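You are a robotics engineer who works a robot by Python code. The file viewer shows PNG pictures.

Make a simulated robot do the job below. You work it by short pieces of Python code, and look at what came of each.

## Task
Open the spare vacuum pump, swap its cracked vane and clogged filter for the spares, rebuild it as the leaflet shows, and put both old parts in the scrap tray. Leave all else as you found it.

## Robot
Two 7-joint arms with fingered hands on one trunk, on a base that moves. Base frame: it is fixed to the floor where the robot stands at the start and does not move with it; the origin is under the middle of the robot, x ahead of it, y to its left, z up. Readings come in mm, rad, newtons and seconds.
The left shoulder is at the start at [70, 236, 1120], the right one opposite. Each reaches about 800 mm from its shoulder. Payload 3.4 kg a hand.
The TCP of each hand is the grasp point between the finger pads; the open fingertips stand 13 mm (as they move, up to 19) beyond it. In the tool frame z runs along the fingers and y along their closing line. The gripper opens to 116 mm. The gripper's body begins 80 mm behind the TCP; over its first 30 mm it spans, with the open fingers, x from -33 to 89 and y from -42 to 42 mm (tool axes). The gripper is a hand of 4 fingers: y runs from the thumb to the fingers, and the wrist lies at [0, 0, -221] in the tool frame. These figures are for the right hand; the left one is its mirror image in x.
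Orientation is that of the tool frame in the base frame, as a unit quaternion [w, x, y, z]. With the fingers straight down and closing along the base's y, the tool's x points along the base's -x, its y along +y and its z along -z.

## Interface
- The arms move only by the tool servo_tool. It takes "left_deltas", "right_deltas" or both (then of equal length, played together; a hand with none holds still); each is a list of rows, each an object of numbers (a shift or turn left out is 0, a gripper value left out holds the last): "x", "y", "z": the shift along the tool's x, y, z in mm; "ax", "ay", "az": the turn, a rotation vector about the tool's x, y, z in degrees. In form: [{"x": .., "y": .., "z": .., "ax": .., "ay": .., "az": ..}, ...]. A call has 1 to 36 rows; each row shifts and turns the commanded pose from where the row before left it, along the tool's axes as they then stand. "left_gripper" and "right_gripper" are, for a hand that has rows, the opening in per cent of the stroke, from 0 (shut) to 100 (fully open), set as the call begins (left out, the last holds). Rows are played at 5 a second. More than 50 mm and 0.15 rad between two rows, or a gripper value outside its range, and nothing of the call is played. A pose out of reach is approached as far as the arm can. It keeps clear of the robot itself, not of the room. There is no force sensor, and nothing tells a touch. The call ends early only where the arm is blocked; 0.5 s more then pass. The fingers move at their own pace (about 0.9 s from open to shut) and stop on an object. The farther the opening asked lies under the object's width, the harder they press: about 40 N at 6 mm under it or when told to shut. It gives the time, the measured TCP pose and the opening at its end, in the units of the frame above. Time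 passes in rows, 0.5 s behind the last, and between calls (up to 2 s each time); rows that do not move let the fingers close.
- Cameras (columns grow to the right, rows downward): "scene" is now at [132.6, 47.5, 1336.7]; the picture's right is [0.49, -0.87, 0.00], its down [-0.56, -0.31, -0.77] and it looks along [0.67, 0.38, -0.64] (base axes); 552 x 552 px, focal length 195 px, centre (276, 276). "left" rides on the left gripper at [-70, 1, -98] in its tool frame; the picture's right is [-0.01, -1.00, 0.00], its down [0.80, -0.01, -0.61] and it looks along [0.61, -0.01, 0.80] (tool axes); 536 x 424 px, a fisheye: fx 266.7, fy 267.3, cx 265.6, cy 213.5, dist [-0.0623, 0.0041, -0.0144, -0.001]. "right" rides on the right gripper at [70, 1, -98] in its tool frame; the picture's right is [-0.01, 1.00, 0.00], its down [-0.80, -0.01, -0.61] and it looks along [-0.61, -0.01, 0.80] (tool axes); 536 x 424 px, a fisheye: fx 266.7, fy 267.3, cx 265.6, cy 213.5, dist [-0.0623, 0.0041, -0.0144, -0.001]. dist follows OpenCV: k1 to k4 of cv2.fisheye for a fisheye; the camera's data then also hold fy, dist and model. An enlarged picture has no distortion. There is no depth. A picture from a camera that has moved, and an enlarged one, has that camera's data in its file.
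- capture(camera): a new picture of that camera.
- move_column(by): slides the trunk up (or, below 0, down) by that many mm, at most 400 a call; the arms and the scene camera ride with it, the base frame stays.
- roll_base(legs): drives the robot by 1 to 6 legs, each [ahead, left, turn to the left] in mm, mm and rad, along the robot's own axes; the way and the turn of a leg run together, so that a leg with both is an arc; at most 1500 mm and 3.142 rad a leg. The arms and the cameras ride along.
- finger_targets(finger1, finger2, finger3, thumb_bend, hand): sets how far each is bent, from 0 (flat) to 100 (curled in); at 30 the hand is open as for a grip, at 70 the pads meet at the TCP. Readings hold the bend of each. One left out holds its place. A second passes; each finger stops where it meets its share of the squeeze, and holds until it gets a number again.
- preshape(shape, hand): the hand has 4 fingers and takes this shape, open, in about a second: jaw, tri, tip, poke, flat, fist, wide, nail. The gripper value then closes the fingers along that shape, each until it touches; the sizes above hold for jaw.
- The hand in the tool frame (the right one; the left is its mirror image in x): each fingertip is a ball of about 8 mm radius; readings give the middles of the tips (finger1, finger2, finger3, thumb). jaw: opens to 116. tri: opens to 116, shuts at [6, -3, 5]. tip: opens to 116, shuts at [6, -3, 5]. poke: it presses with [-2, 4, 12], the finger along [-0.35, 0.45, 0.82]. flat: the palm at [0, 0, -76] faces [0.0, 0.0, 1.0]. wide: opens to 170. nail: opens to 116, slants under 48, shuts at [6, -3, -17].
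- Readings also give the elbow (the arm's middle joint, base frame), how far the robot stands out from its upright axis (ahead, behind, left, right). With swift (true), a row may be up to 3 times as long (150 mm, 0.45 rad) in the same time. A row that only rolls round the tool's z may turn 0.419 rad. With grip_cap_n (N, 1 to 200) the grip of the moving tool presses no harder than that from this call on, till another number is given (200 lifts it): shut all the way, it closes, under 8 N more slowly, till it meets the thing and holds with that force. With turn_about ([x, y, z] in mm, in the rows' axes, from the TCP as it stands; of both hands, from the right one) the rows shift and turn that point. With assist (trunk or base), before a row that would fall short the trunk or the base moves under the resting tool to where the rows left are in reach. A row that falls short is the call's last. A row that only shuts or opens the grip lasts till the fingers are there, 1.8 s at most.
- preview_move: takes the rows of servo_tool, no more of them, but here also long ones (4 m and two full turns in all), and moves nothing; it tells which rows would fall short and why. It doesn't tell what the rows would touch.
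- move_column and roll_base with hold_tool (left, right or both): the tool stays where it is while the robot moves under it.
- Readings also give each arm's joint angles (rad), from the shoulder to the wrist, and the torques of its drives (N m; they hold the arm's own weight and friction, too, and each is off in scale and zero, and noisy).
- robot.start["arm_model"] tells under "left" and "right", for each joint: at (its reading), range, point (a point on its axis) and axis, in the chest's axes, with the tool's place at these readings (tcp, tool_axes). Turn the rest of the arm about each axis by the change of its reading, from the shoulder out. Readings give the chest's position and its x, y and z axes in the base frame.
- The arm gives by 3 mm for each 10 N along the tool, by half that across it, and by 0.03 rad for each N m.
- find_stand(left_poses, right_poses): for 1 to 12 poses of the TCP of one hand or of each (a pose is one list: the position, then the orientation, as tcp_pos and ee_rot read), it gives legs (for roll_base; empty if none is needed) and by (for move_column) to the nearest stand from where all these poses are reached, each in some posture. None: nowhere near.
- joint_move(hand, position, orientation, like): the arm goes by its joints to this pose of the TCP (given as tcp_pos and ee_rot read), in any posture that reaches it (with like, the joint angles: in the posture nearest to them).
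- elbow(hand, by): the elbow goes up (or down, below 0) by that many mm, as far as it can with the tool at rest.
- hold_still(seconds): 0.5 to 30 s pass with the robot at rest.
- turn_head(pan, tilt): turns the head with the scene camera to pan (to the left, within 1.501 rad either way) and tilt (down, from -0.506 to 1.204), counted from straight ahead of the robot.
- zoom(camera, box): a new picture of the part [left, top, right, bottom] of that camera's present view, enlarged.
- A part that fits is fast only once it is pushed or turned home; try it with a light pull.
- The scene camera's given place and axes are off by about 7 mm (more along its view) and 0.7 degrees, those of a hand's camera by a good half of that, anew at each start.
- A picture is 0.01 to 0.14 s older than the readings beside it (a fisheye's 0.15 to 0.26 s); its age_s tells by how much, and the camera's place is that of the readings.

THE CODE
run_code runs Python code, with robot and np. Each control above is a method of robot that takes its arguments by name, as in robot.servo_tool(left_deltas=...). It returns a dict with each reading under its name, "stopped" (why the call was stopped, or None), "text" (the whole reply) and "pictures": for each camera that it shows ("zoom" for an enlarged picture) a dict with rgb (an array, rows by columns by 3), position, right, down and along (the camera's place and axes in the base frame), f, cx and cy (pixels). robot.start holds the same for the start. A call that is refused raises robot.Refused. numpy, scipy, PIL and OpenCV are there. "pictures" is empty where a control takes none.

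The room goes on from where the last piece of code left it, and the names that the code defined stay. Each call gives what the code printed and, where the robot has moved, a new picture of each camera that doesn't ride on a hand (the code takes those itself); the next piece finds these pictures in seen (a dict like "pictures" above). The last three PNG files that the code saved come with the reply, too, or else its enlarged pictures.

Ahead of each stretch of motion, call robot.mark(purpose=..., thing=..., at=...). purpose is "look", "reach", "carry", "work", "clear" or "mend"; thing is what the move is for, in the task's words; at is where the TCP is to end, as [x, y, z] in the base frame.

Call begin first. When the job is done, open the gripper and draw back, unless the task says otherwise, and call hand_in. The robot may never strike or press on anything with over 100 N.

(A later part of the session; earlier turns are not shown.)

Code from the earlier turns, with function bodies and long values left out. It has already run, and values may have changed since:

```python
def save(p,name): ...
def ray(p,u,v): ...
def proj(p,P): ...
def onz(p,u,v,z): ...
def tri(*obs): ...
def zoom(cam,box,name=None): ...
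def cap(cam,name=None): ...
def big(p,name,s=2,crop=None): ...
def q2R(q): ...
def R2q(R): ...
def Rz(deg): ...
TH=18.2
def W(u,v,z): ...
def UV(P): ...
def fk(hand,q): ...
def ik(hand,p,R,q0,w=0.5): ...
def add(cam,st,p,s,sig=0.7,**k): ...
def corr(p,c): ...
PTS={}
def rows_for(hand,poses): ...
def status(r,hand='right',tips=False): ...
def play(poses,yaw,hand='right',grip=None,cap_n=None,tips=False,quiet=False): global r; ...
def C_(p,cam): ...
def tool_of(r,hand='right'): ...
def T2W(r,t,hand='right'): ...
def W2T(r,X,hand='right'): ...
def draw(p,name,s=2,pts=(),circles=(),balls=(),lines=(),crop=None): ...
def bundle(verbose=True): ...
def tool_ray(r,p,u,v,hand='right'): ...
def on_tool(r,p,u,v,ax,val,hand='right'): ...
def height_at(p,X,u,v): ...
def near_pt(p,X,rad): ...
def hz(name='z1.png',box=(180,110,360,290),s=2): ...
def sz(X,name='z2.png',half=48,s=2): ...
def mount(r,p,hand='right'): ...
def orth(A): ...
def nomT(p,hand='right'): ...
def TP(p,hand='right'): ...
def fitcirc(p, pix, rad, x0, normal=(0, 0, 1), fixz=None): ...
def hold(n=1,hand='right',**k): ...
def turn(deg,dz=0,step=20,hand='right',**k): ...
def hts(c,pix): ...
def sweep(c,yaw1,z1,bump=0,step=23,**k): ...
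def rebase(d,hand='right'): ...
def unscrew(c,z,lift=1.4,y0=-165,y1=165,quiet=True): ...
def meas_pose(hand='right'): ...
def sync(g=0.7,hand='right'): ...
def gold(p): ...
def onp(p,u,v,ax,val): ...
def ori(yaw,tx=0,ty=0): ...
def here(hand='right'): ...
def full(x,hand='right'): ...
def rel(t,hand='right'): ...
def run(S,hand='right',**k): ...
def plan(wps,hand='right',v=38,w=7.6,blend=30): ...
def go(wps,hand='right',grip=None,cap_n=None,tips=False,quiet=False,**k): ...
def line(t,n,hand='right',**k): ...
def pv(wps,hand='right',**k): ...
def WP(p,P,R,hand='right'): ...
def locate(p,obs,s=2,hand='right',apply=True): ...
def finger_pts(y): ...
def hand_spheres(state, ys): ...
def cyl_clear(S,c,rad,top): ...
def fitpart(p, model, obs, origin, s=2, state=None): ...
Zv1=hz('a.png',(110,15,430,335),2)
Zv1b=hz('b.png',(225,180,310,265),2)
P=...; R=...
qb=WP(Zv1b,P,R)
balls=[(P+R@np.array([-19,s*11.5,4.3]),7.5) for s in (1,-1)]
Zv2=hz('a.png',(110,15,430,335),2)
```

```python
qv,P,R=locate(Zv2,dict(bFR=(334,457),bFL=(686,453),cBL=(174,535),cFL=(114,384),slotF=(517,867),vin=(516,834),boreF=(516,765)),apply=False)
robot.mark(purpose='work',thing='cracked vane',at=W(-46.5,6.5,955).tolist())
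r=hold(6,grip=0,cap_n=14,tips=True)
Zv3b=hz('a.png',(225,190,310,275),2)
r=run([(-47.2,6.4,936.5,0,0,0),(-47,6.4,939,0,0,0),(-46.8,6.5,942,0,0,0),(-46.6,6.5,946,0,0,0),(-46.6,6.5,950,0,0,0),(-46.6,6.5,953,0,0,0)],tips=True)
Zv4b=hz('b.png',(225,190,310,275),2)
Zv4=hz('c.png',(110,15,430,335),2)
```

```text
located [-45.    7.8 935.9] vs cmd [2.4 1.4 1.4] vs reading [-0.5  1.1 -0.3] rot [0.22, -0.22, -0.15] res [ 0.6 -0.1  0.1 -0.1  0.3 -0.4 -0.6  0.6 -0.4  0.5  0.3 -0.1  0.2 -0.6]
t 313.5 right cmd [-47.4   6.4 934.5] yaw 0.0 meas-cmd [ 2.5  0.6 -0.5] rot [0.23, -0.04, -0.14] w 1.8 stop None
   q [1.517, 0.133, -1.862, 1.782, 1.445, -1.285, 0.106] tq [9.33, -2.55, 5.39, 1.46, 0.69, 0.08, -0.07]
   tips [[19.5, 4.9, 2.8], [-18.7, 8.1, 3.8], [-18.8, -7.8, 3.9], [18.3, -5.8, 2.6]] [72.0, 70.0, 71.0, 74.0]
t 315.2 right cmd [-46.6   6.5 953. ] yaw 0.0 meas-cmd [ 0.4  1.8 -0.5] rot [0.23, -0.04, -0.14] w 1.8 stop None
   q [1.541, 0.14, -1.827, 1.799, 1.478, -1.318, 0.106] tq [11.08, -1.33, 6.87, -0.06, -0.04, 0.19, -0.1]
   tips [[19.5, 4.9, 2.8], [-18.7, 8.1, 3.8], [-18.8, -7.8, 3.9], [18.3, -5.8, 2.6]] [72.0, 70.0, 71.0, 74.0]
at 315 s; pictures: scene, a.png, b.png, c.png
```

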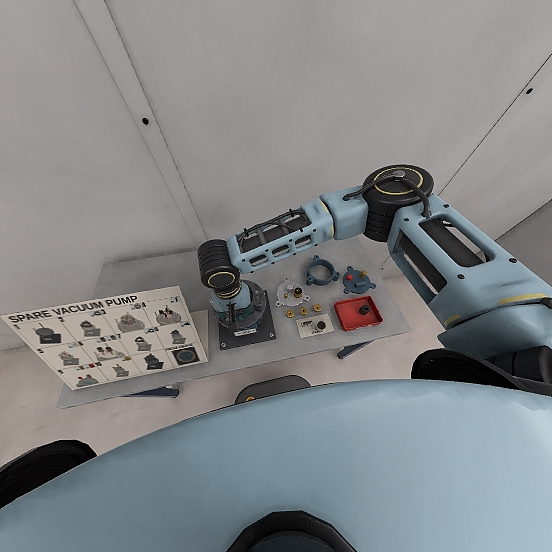

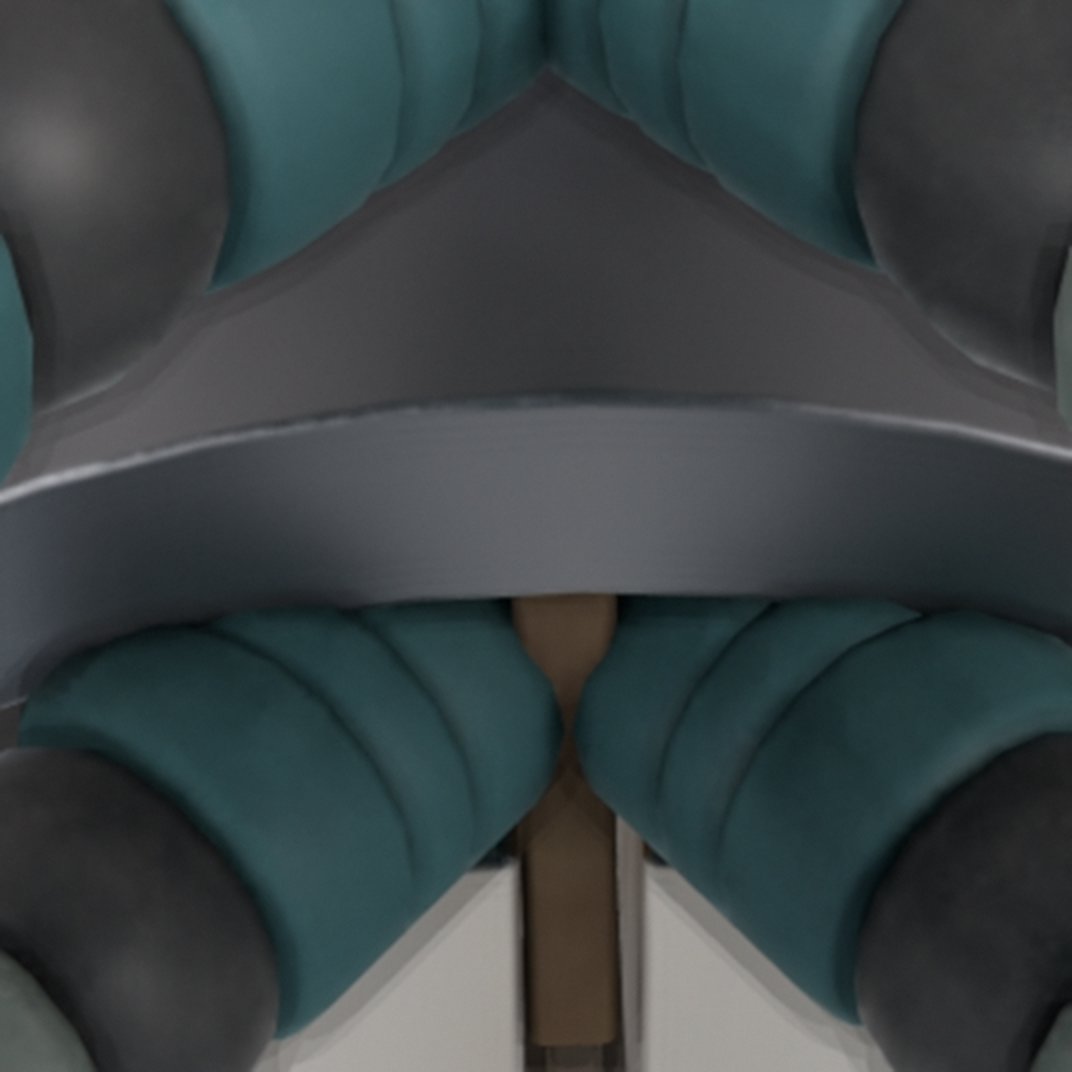

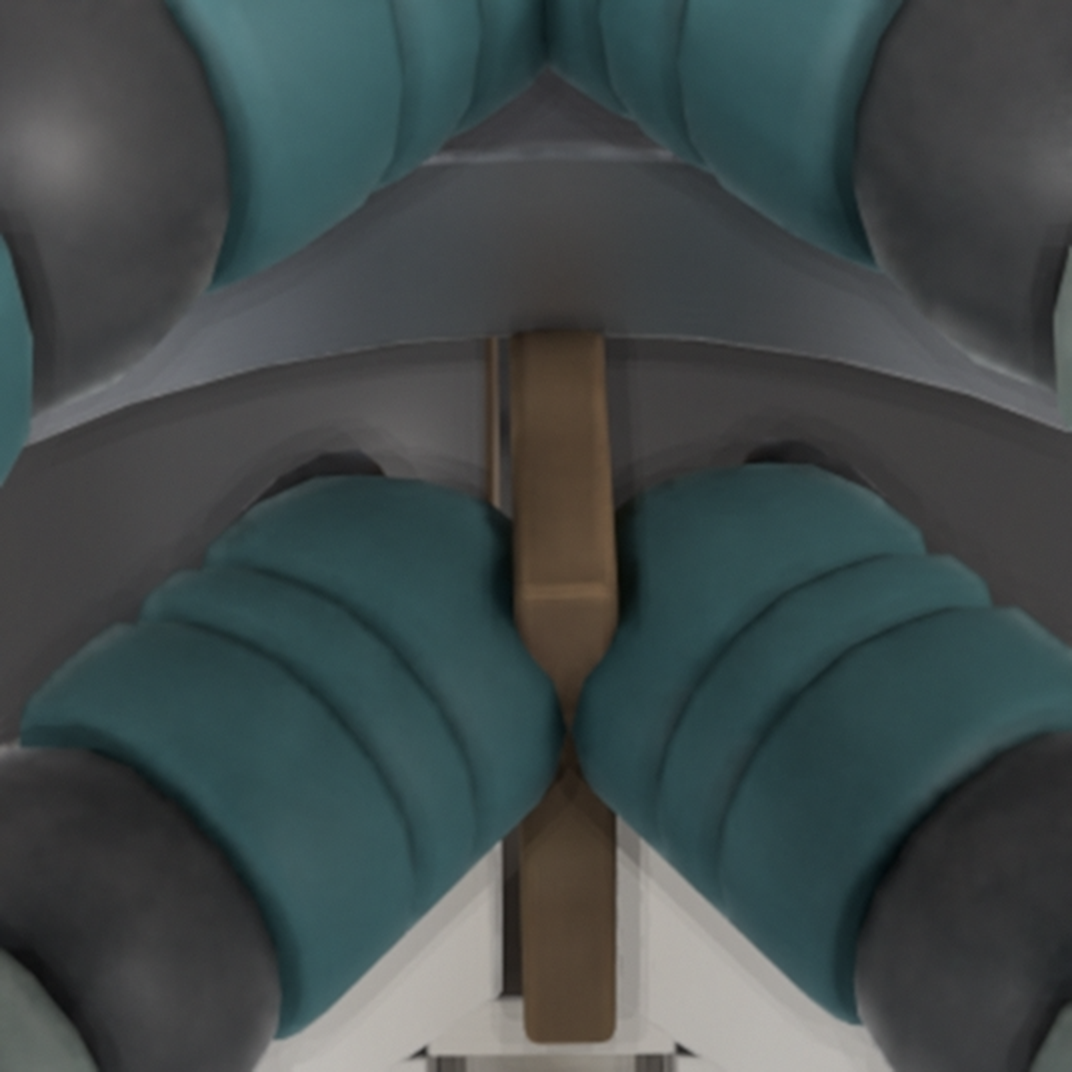

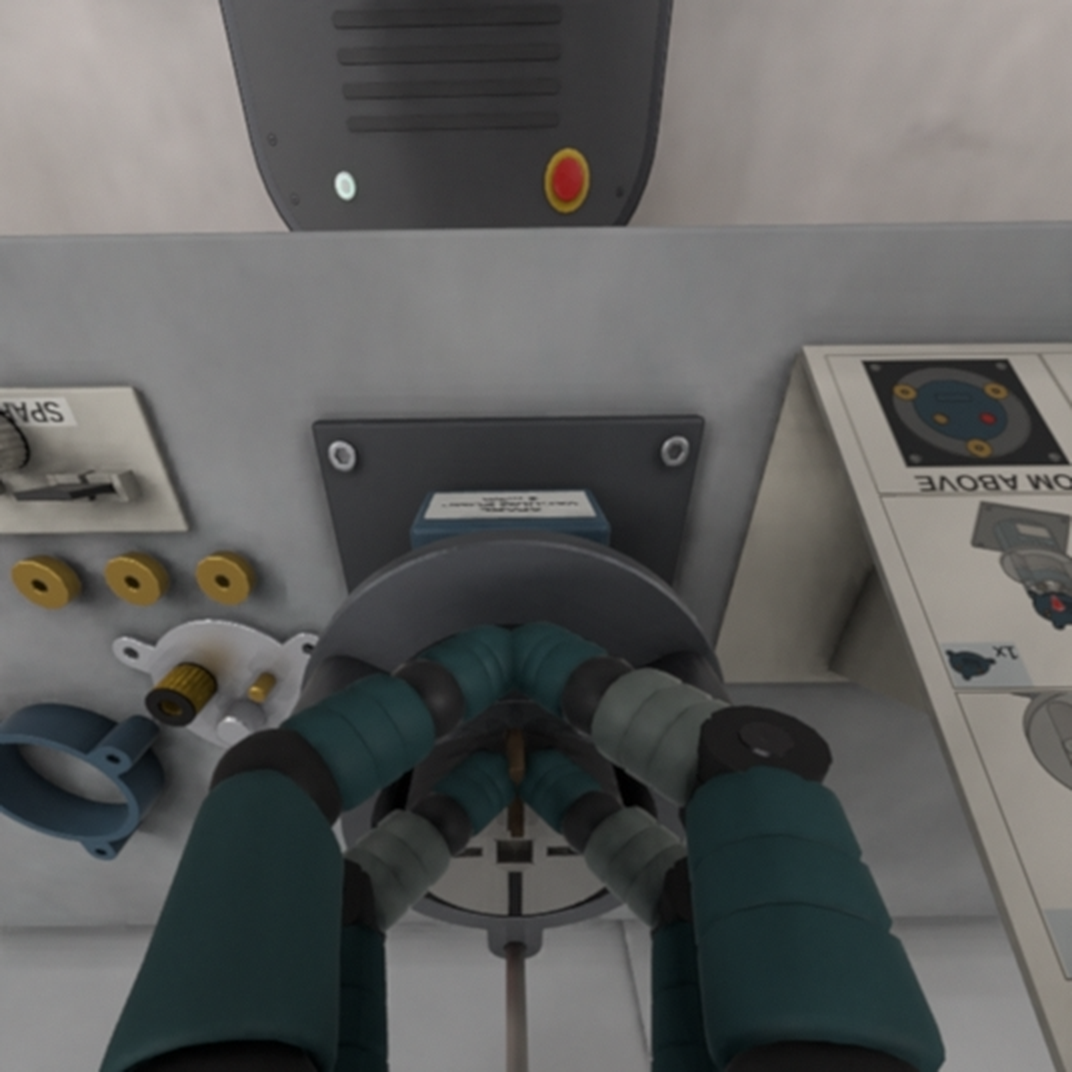

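```python
print(Rz(-TH)@ori(0,20,0)[:,2], Rz(-TH)@ori(0,0,20)[:,2])
sg=1 if (Rz(-TH)@ori(0,20,0)[:,2])[1]<0 else -1
robot.mark(purpose='carry',thing='cracked vane',at=W(-78,-388,784).tolist())
S1=[(-46.2,6.4,957,0,0,0),(-46,6.4,963,0,0,0),(-46,6.4,971,0,0,0),(-46,6.4,982,0,0,0),(-46,6.4,998,0,0,0)]
r=run(S1,quiet=True)
Zv5=hz('c.png',(110,15,430,335),2)
r=go([(-46,6.4,1066),(-55,-140,1066,0,sg*5,0),(-78,-380,880,0,sg*20,0),(-78,-388,815)],blend=40,tips=True)
p=hz('a.png',(110,15,430,335),2)
p=sz(W(-60,-390,790),'b.png',half=32)
```

```text
[-0.  -0.3 -0.9] [-0.3 -0.  -0.9]
t 321.5 right cmd [ -78. -388.  815.] yaw 0.0 meas-cmd [1.8 1.6 2.6] rot [0.31, 0.08, -0.23] w 1.8 stop None
   q [1.274, 1.152, -2.117, 2.073, 0.834, -1.274, -0.354] tq [7.06, 0.74, 3.89, 1.6, -0.22, -0.17, -0.07]
   tips [[19.5, 4.9, 2.8], [-18.7, 8.1, 3.8], [-18.8, -7.8, 3.9], [18.3, -5.8, 2.6]] [72.0, 70.0, 71.0, 74.0]
at 322 s; pictures: scene, c.png, a.png, b.png
```

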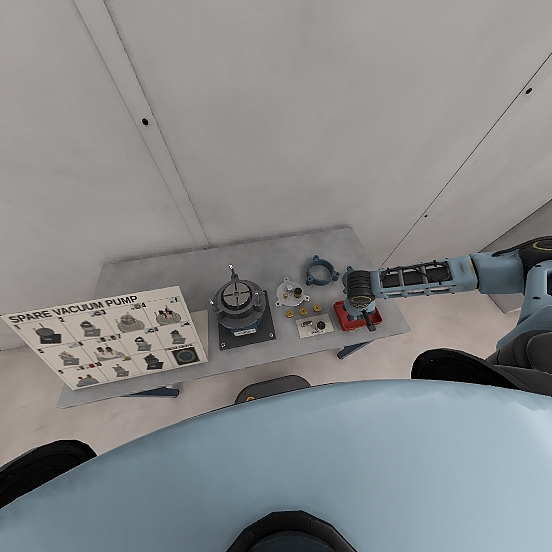

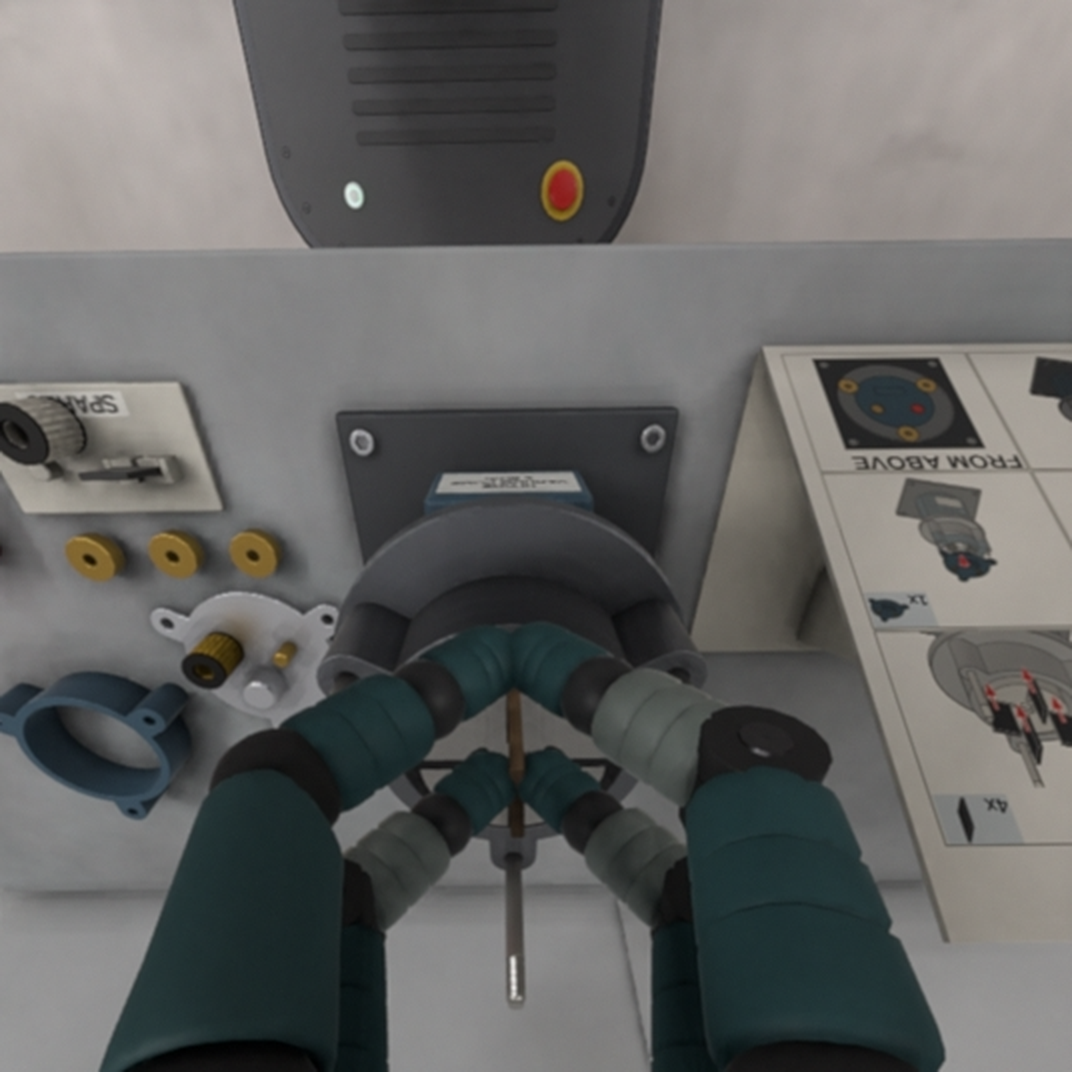

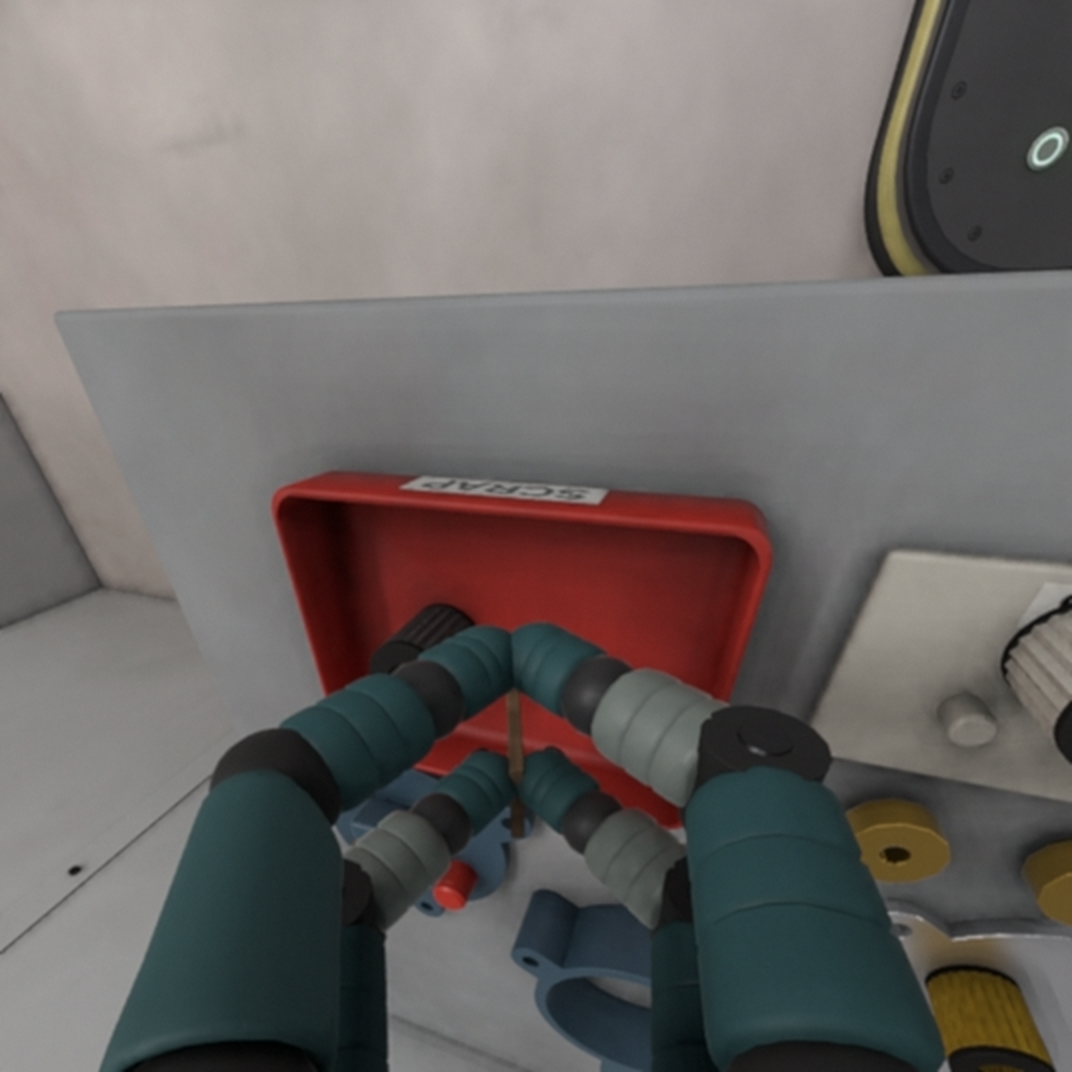

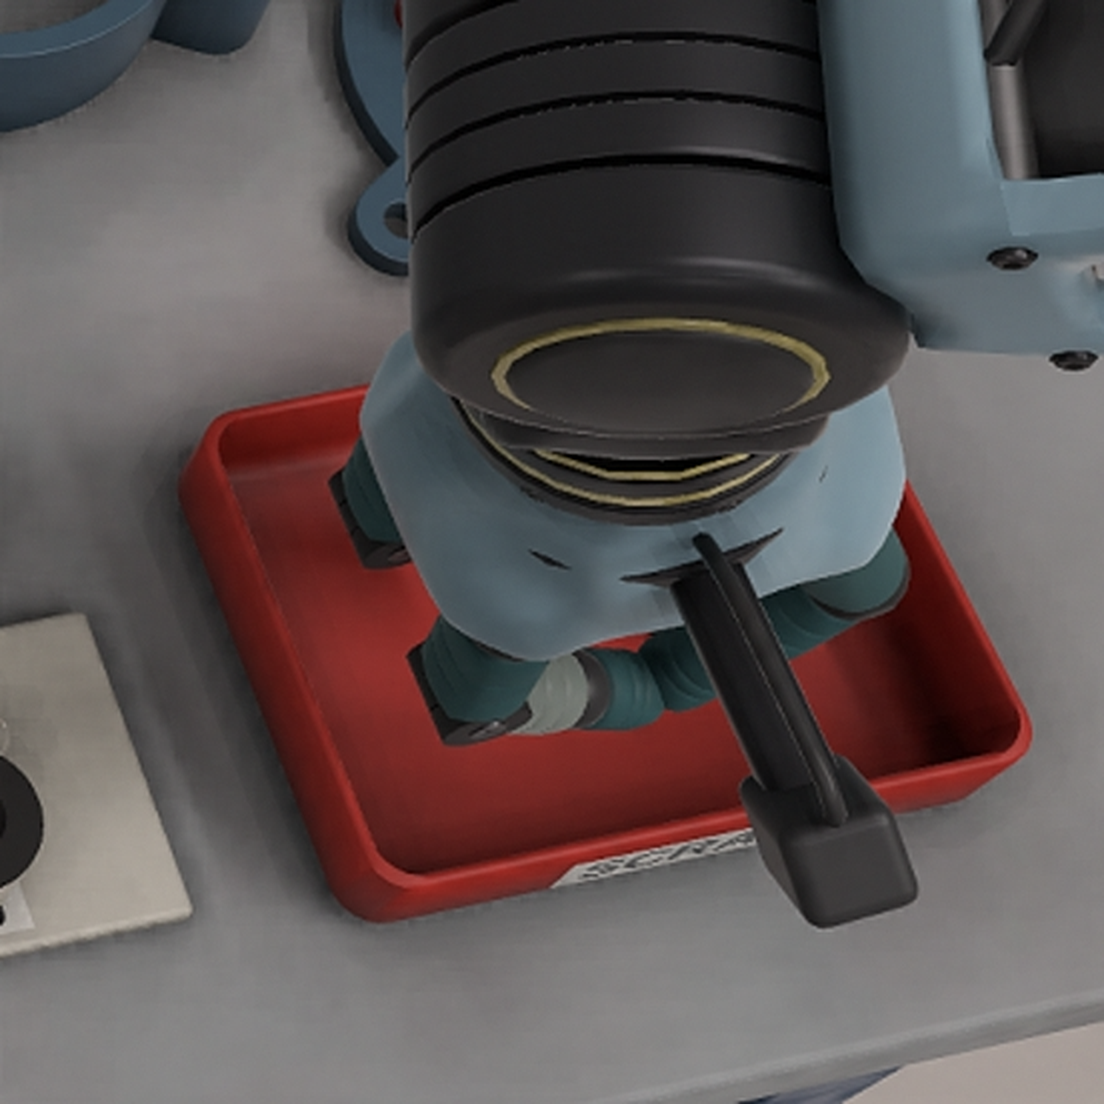

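```python
r=go([(-78,-388,783.5)],v=14)
robot.mark(purpose='clear',thing='cracked vane',at=W(-78,-388,783.5).tolist())
r=hold(4,grip=22,tips=True)
p=hz('a.png',(110,15,430,335),2)
p=hz('b.png',(200,130,335,265),2)
```

```text
t 322.8 right cmd [ -78.  -388.   783.5] yaw 0.0 meas-cmd [0.7 1.9 0.7] rot [0.16, -0.12, -0.19] w 1.8 stop None
   q [1.197, 1.079, -2.124, 1.969, 0.798, -1.204, -0.319] tq [6.25, 1.32, 3.14, 0.17, -0.18, 0.03, -0.09]
t 324.4 right cmd [ -78.  -388.   783.5] yaw 0.0 meas-cmd [ 0.8  1.9 -0.9] rot [0.19, 0.08, -0.34] w 25.4 stop None
   q [1.194, 1.077, -2.124, 1.963, 0.798, -1.201, -0.321] tq [7.51, 1.55, 3.87, 1.64, -0.24, -0.22, -0.13]
   tips [[19.8, 21.2, 4.6], [-19.5, 21.3, 3.9], [-19.0, -21.2, 5.2], [17.8, -20.8, 4.8]] [61.0, 61.0, 61.0, 61.0]
at 324 s; pictures: scene, a.png, b.png
```

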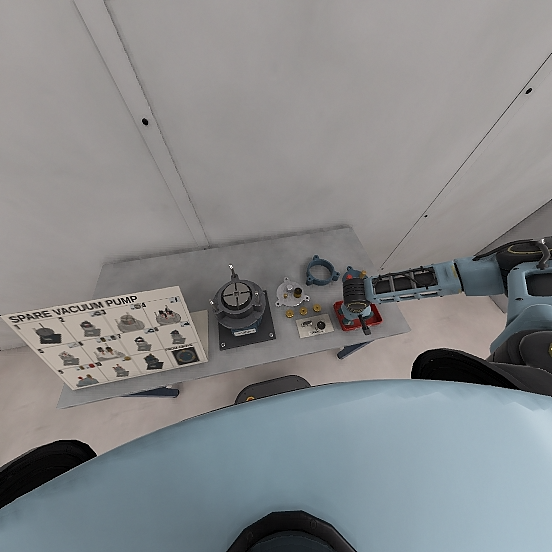

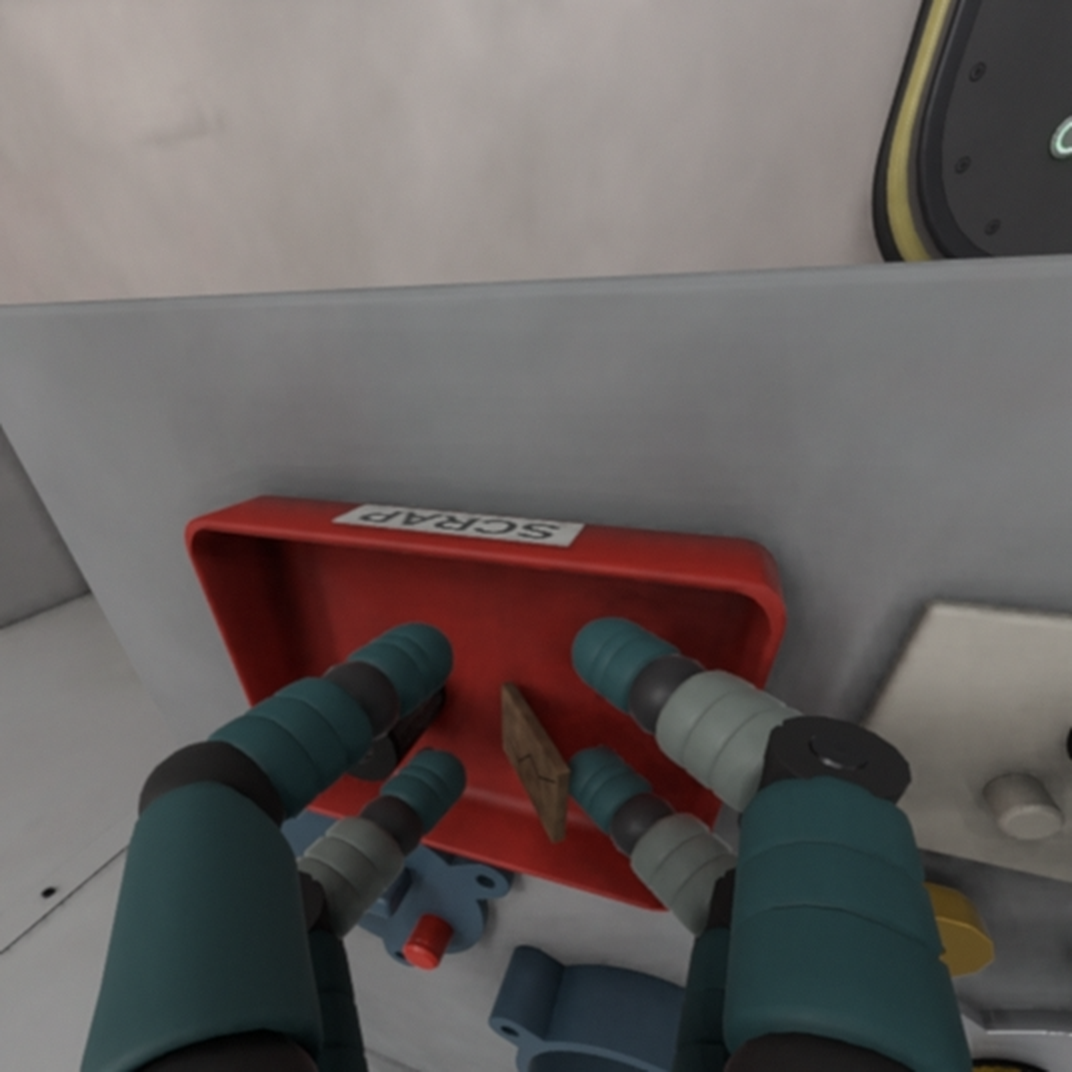

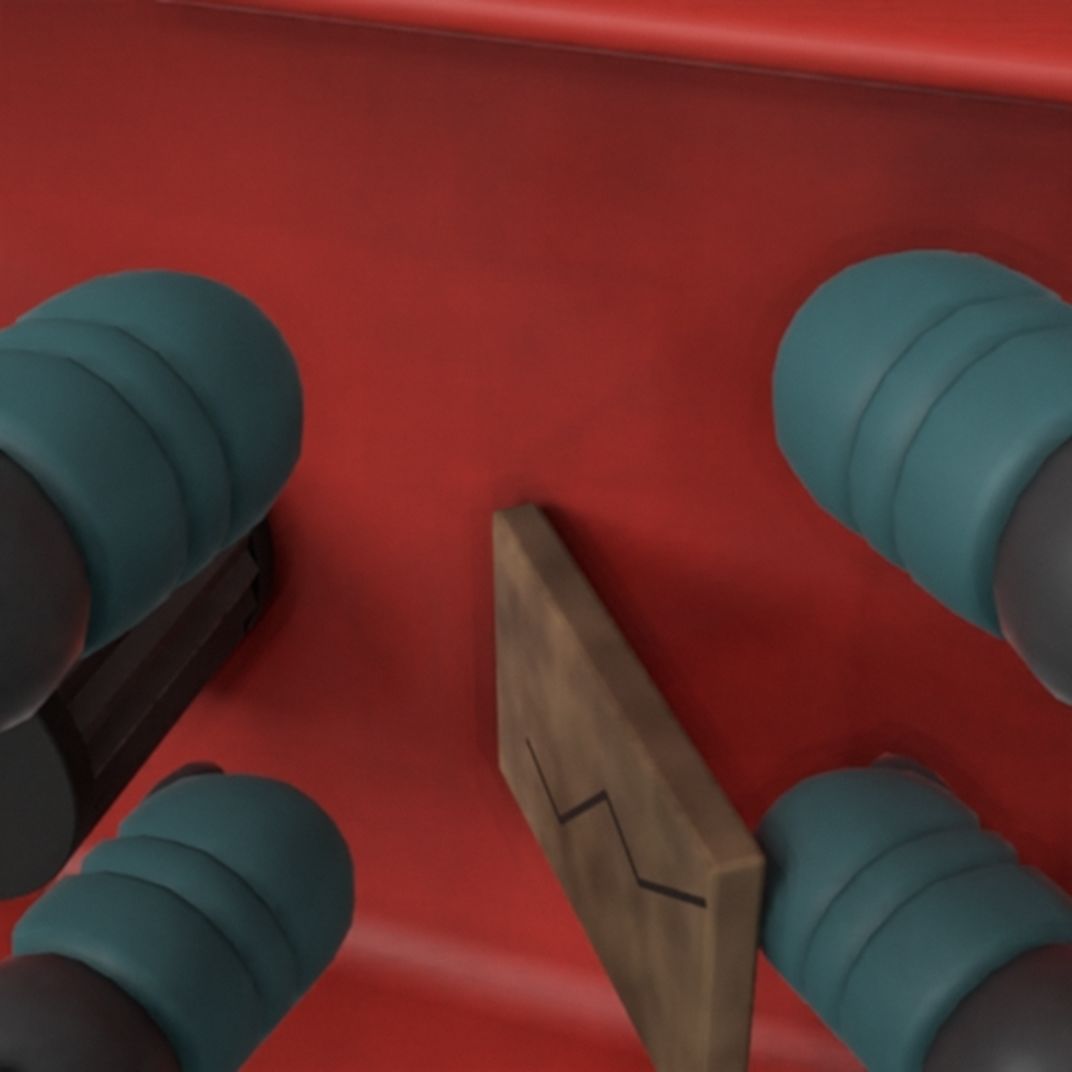

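```python
robot.mark(purpose='clear',thing='cracked vane',at=W(-76,-374,812).tolist())
r=go([(-78,-381,784.5),(-76,-372,815,8,14,0)],v=12,blend=6,quiet=True)
robot.mark(purpose='reach',thing='spare vane',at=W(-63,-192,790).tolist())
r=go([(-70,-320,860,35,5,0),(-63,-200,860,88,0,0),(-63,-192,828,90,0,0)],grip=13,blend=35,tips=True)
Zs0=hz('a.png',(110,15,430,335),2)
Zs0b=hz('b.png',(215,115,320,220),2)
p=sz(W(-60,-400,750),'c.png',half=32)
```

```text
t 329.3 right cmd [ -63. -192.  828.] yaw 90.0 meas-cmd [2.2 2.2 1.4] rot [-0.04, 0.25, 0.03] w 14.6 stop None
   q [1.388, 0.737, -2.131, 2.058, 1.08, -1.059, -1.651] tq [9.4, -0.31, 4.26, 1.7, -0.13, 0.23, 0.01]
   tips [[19.8, 15.6, 4.0], [-18.4, 15.6, 4.5], [-18.8, -15.6, 5.2], [18.1, -16.4, 5.0]] [65.0, 65.0, 65.0, 65.0]
at 329 s; pictures: scene, a.png, b.png, c.png
```

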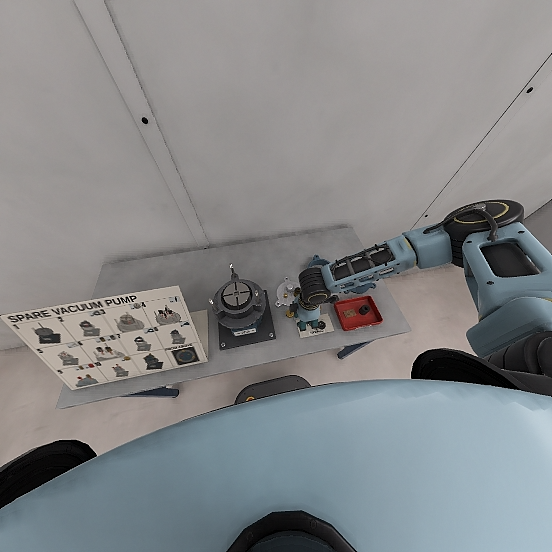

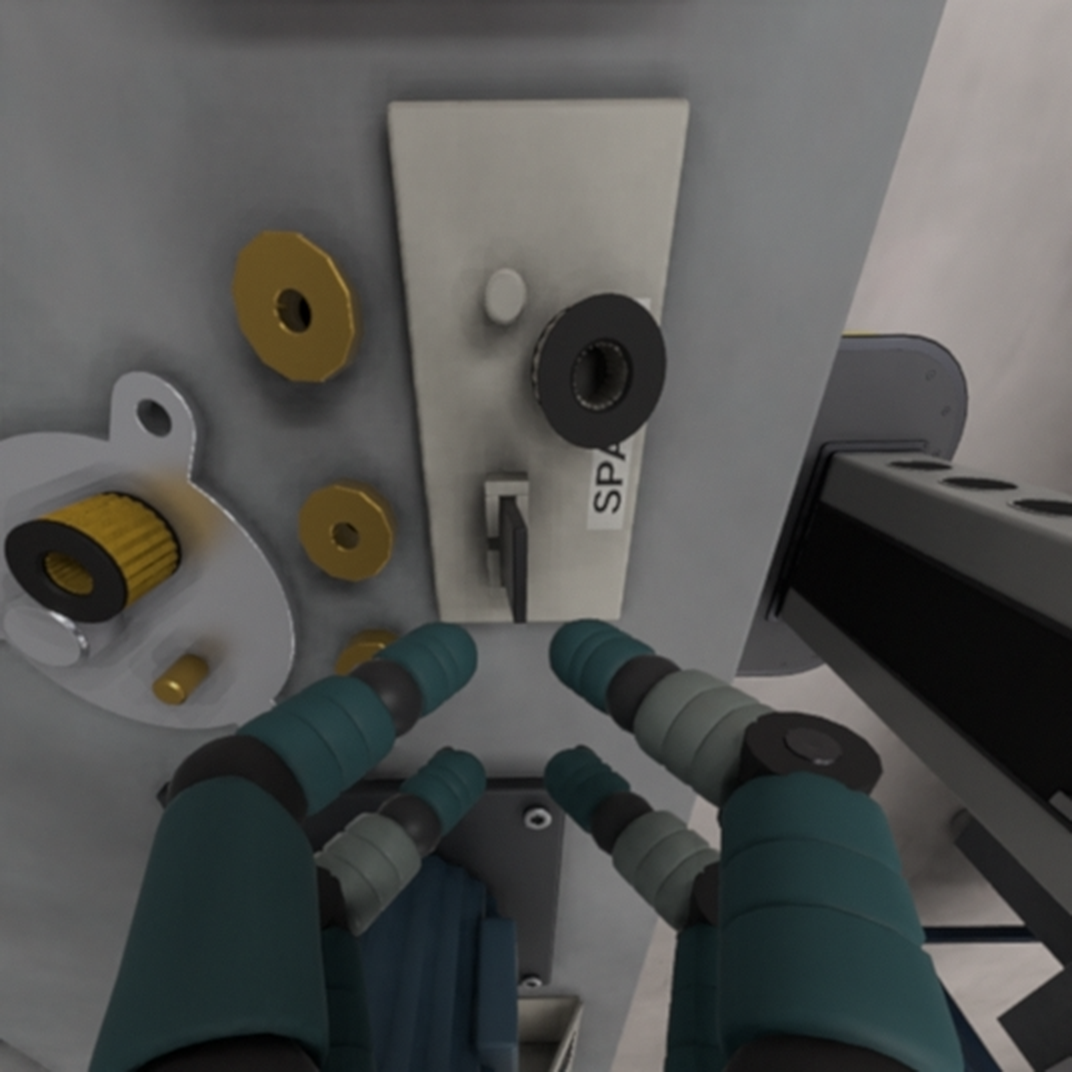

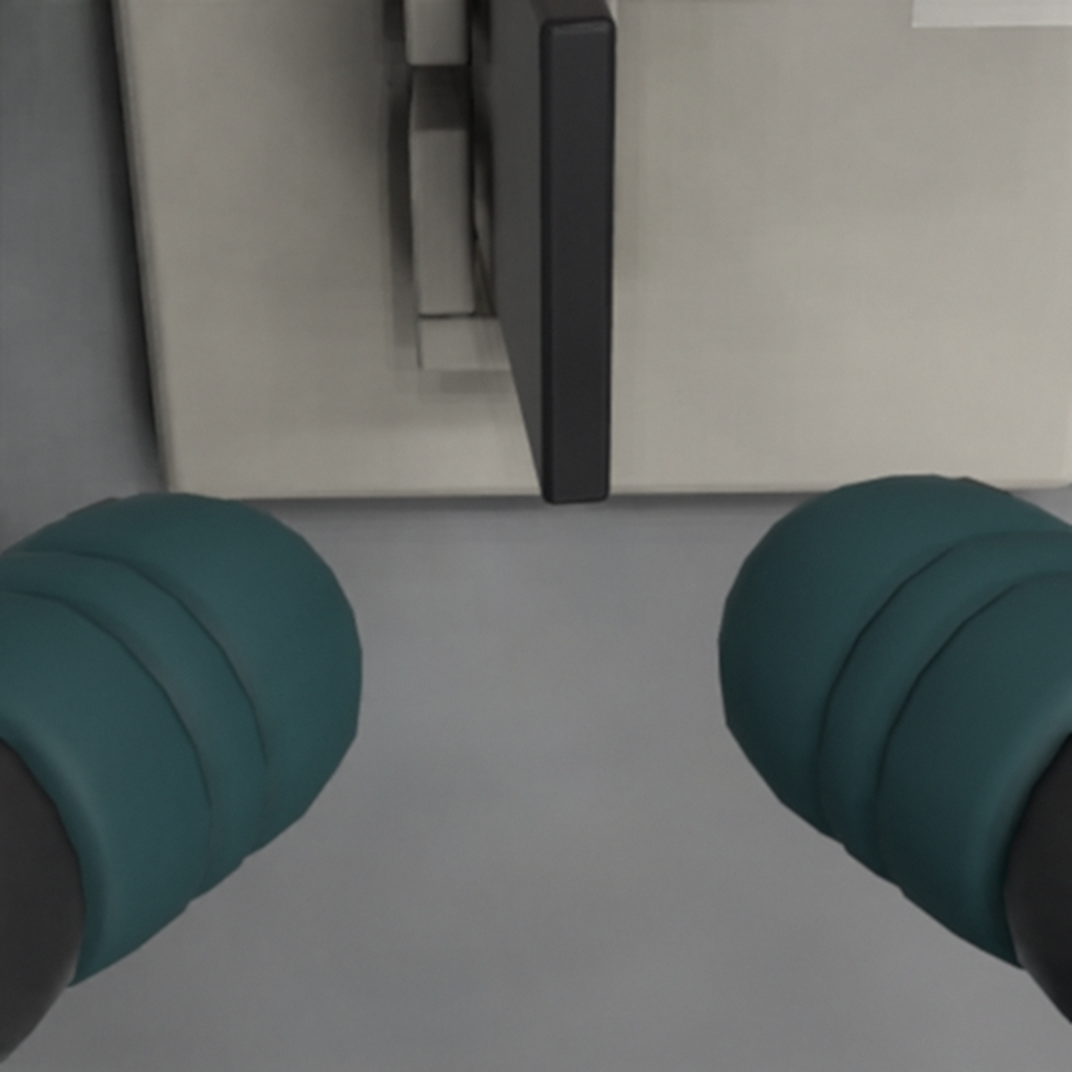

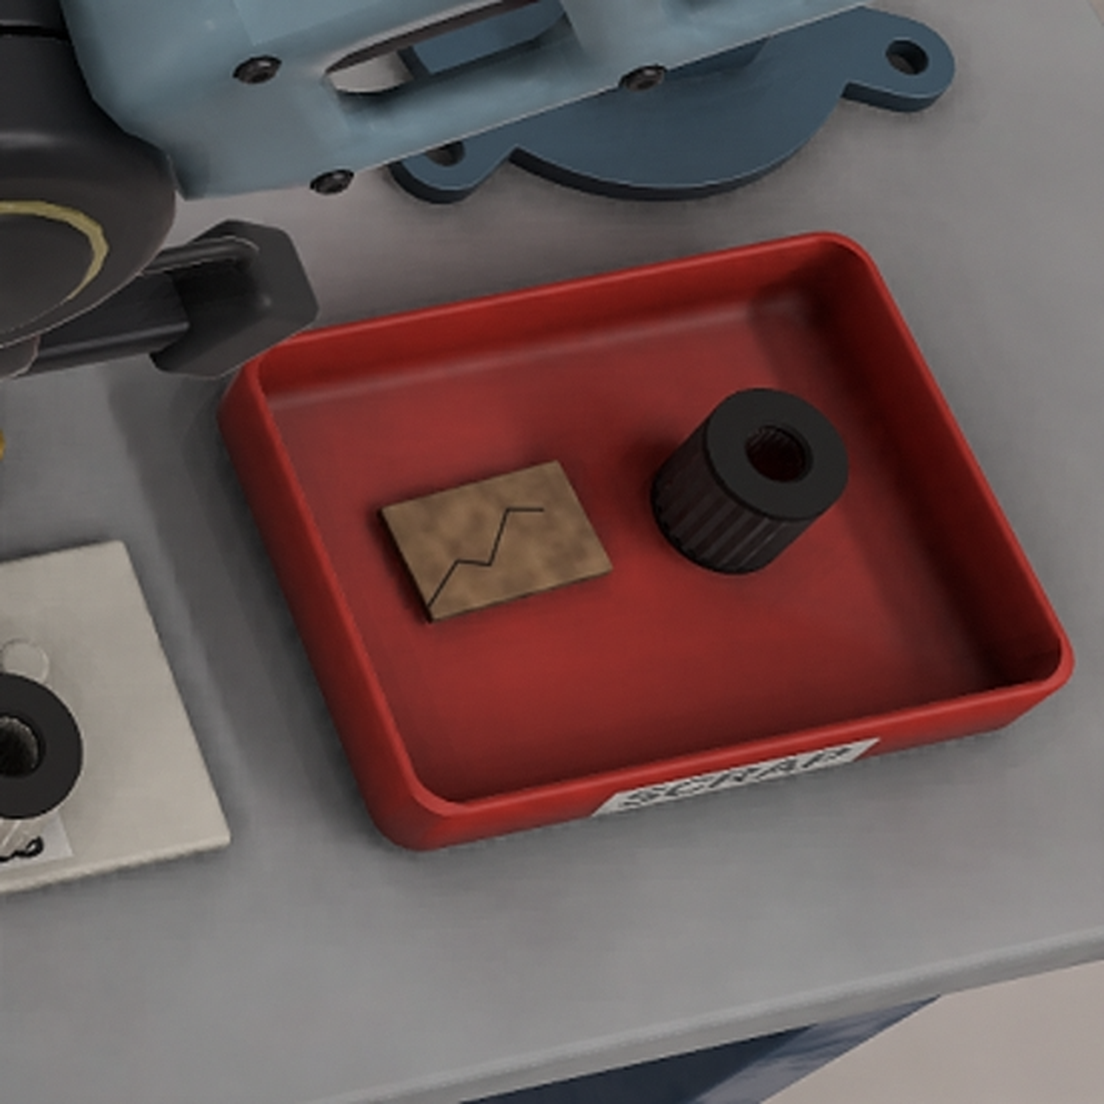

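```python
q=C_(p,'scene'); c=[UV(onz(q,a/2,b/2,749)) for a,b in ((382,509),(557,460),(611,567),(431,617))]; print(c,[np.linalg.norm(c[i]-c[i-1]).round(1) for i in range(4)])
Zs0c=hz('a.png',(235,95,300,160),2)
qv,P,R=locate(Zs0,dict(cBR=(390,101),cFR=(688,100),cBL=(441,622),cFL=(620,619),bFR=(538,818),bFL=(531,984)),apply=False)
qb=WP(Zs0b,P,R)
for z in (788,790,792):
    c=[UV(onz(qb,a/2,b/2,z)) for a,b in ((541,20),(616,16),(610,500),(543,503))]; print(z,c,[np.linalg.norm(c[i]-c[i-1]).round(1) for i in range(4)])
qa=WP(Zs0,P,R)
print('filter',UV(fitcirc(qa,np.array([(537,375),(666,362),(610,293),(592,447),(560,318),(648,415),(648,310),(553,430)])/2,15.2,W(-85,-255,781))[0]))
print('nFR',UV(onz(qa,293/2,311/2,761.7)),'nFL',UV(onz(qa,344/2,536/2,761.7)))
```

```text
[array([ -42.6, -364.4,  749. ]), array([ -39.8, -407.6,  749. ]), array([ -65.9, -408.8,  749. ]), array([ -68.5, -365.2,  749. ])] [np.float64(25.9), np.float64(43.2), np.float64(26.2), np.float64(43.6)]
located [ -62.8 -188.1  829.3] vs cmd [0.2 3.9 1.3] vs reading [-1.2  1.   0.4] rot [-0.04, 0.26, -0.09] res [ 0.3  0.7  1.3 -0.3 -0.3 -0.5 -1.  -0.2 -0.6  0.6 -0.4 -0. ]
788 [array([ -63.5, -223.2,  788. ]), array([ -67.4, -223.3,  788. ]), array([ -67.3, -196. ,  788. ]), array([ -63.4, -195.8,  788. ])] [np.float64(27.4), np.float64(3.9), np.float64(27.4), np.float64(3.9)]
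790 [array([ -63.5, -223.8,  790. ]), array([ -67.3, -223.9,  790. ]), array([ -67.2, -196.9,  790. ]), array([ -63.3, -196.8,  790. ])] [np.float64(26.9), np.float64(3.8), np.float64(27.0), np.float64(3.9)]
792 [array([ -63.4, -224.4,  792. ]), array([ -67.2, -224.5,  792. ]), array([ -67.1, -197.9,  792. ]), array([ -63.3, -197.8,  792. ])] [np.float64(26.5), np.float64(3.8), np.float64(26.6), np.float64(3.8)]
filter [ -84.9 -255.1  777.7]
nFR [  -9.6 -268.8  761.7] nFL [ -10.5 -214.   761.7]
at 329 s; pictures: a.png
```

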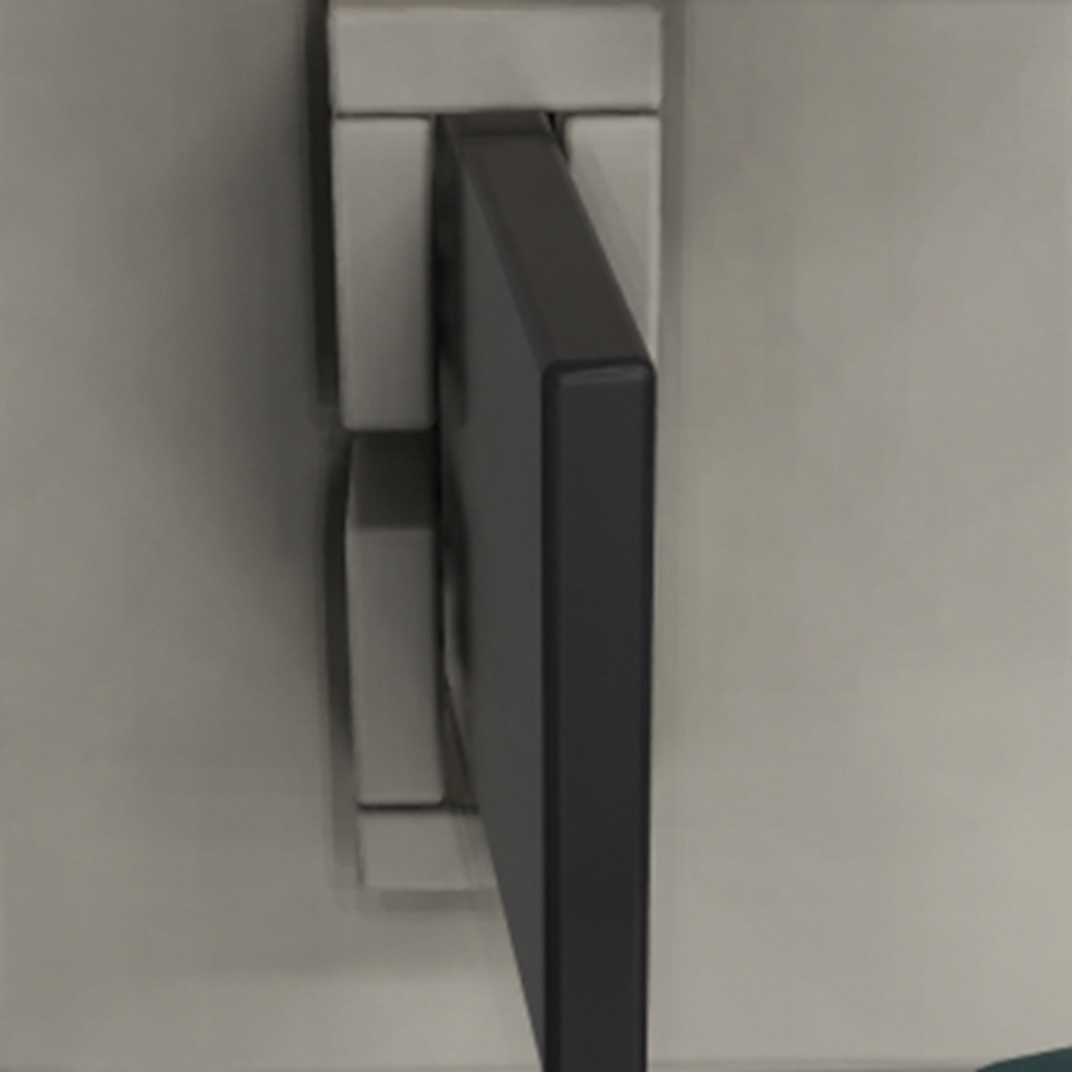

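```python
r=go([(-62.6,-193.8,788.6)],v=16,tips=True)
Zs1=hz('a.png',(110,15,430,335),2)
Zs1b=hz('b.png',(215,140,320,245),2)
P,R=meas_pose(); qb=WP(Zs1b,P,R); print(UV(P))
```

```text
t 330.5 right cmd [ -62.6 -193.8  788.6] yaw 90.0 meas-cmd [-0.2  1.4  0.9] rot [-0.13, 0.19, -0.06] w 14.6 stop None
   q [1.3, 0.693, -2.152, 1.951, 1.019, -0.993, -1.651] tq [9.38, -0.01, 4.28, 1.17, -0.15, 0.11, -0.04]
   tips [[19.8, 15.6, 4.0], [-18.4, 15.6, 4.5], [-18.8, -15.6, 5.2], [18.1, -16.4, 5.0]] [65.0, 65.0, 65.0, 65.0]
[ -62.7 -191.8  789.4]
at 330 s; pictures: scene, a.png, b.png
```

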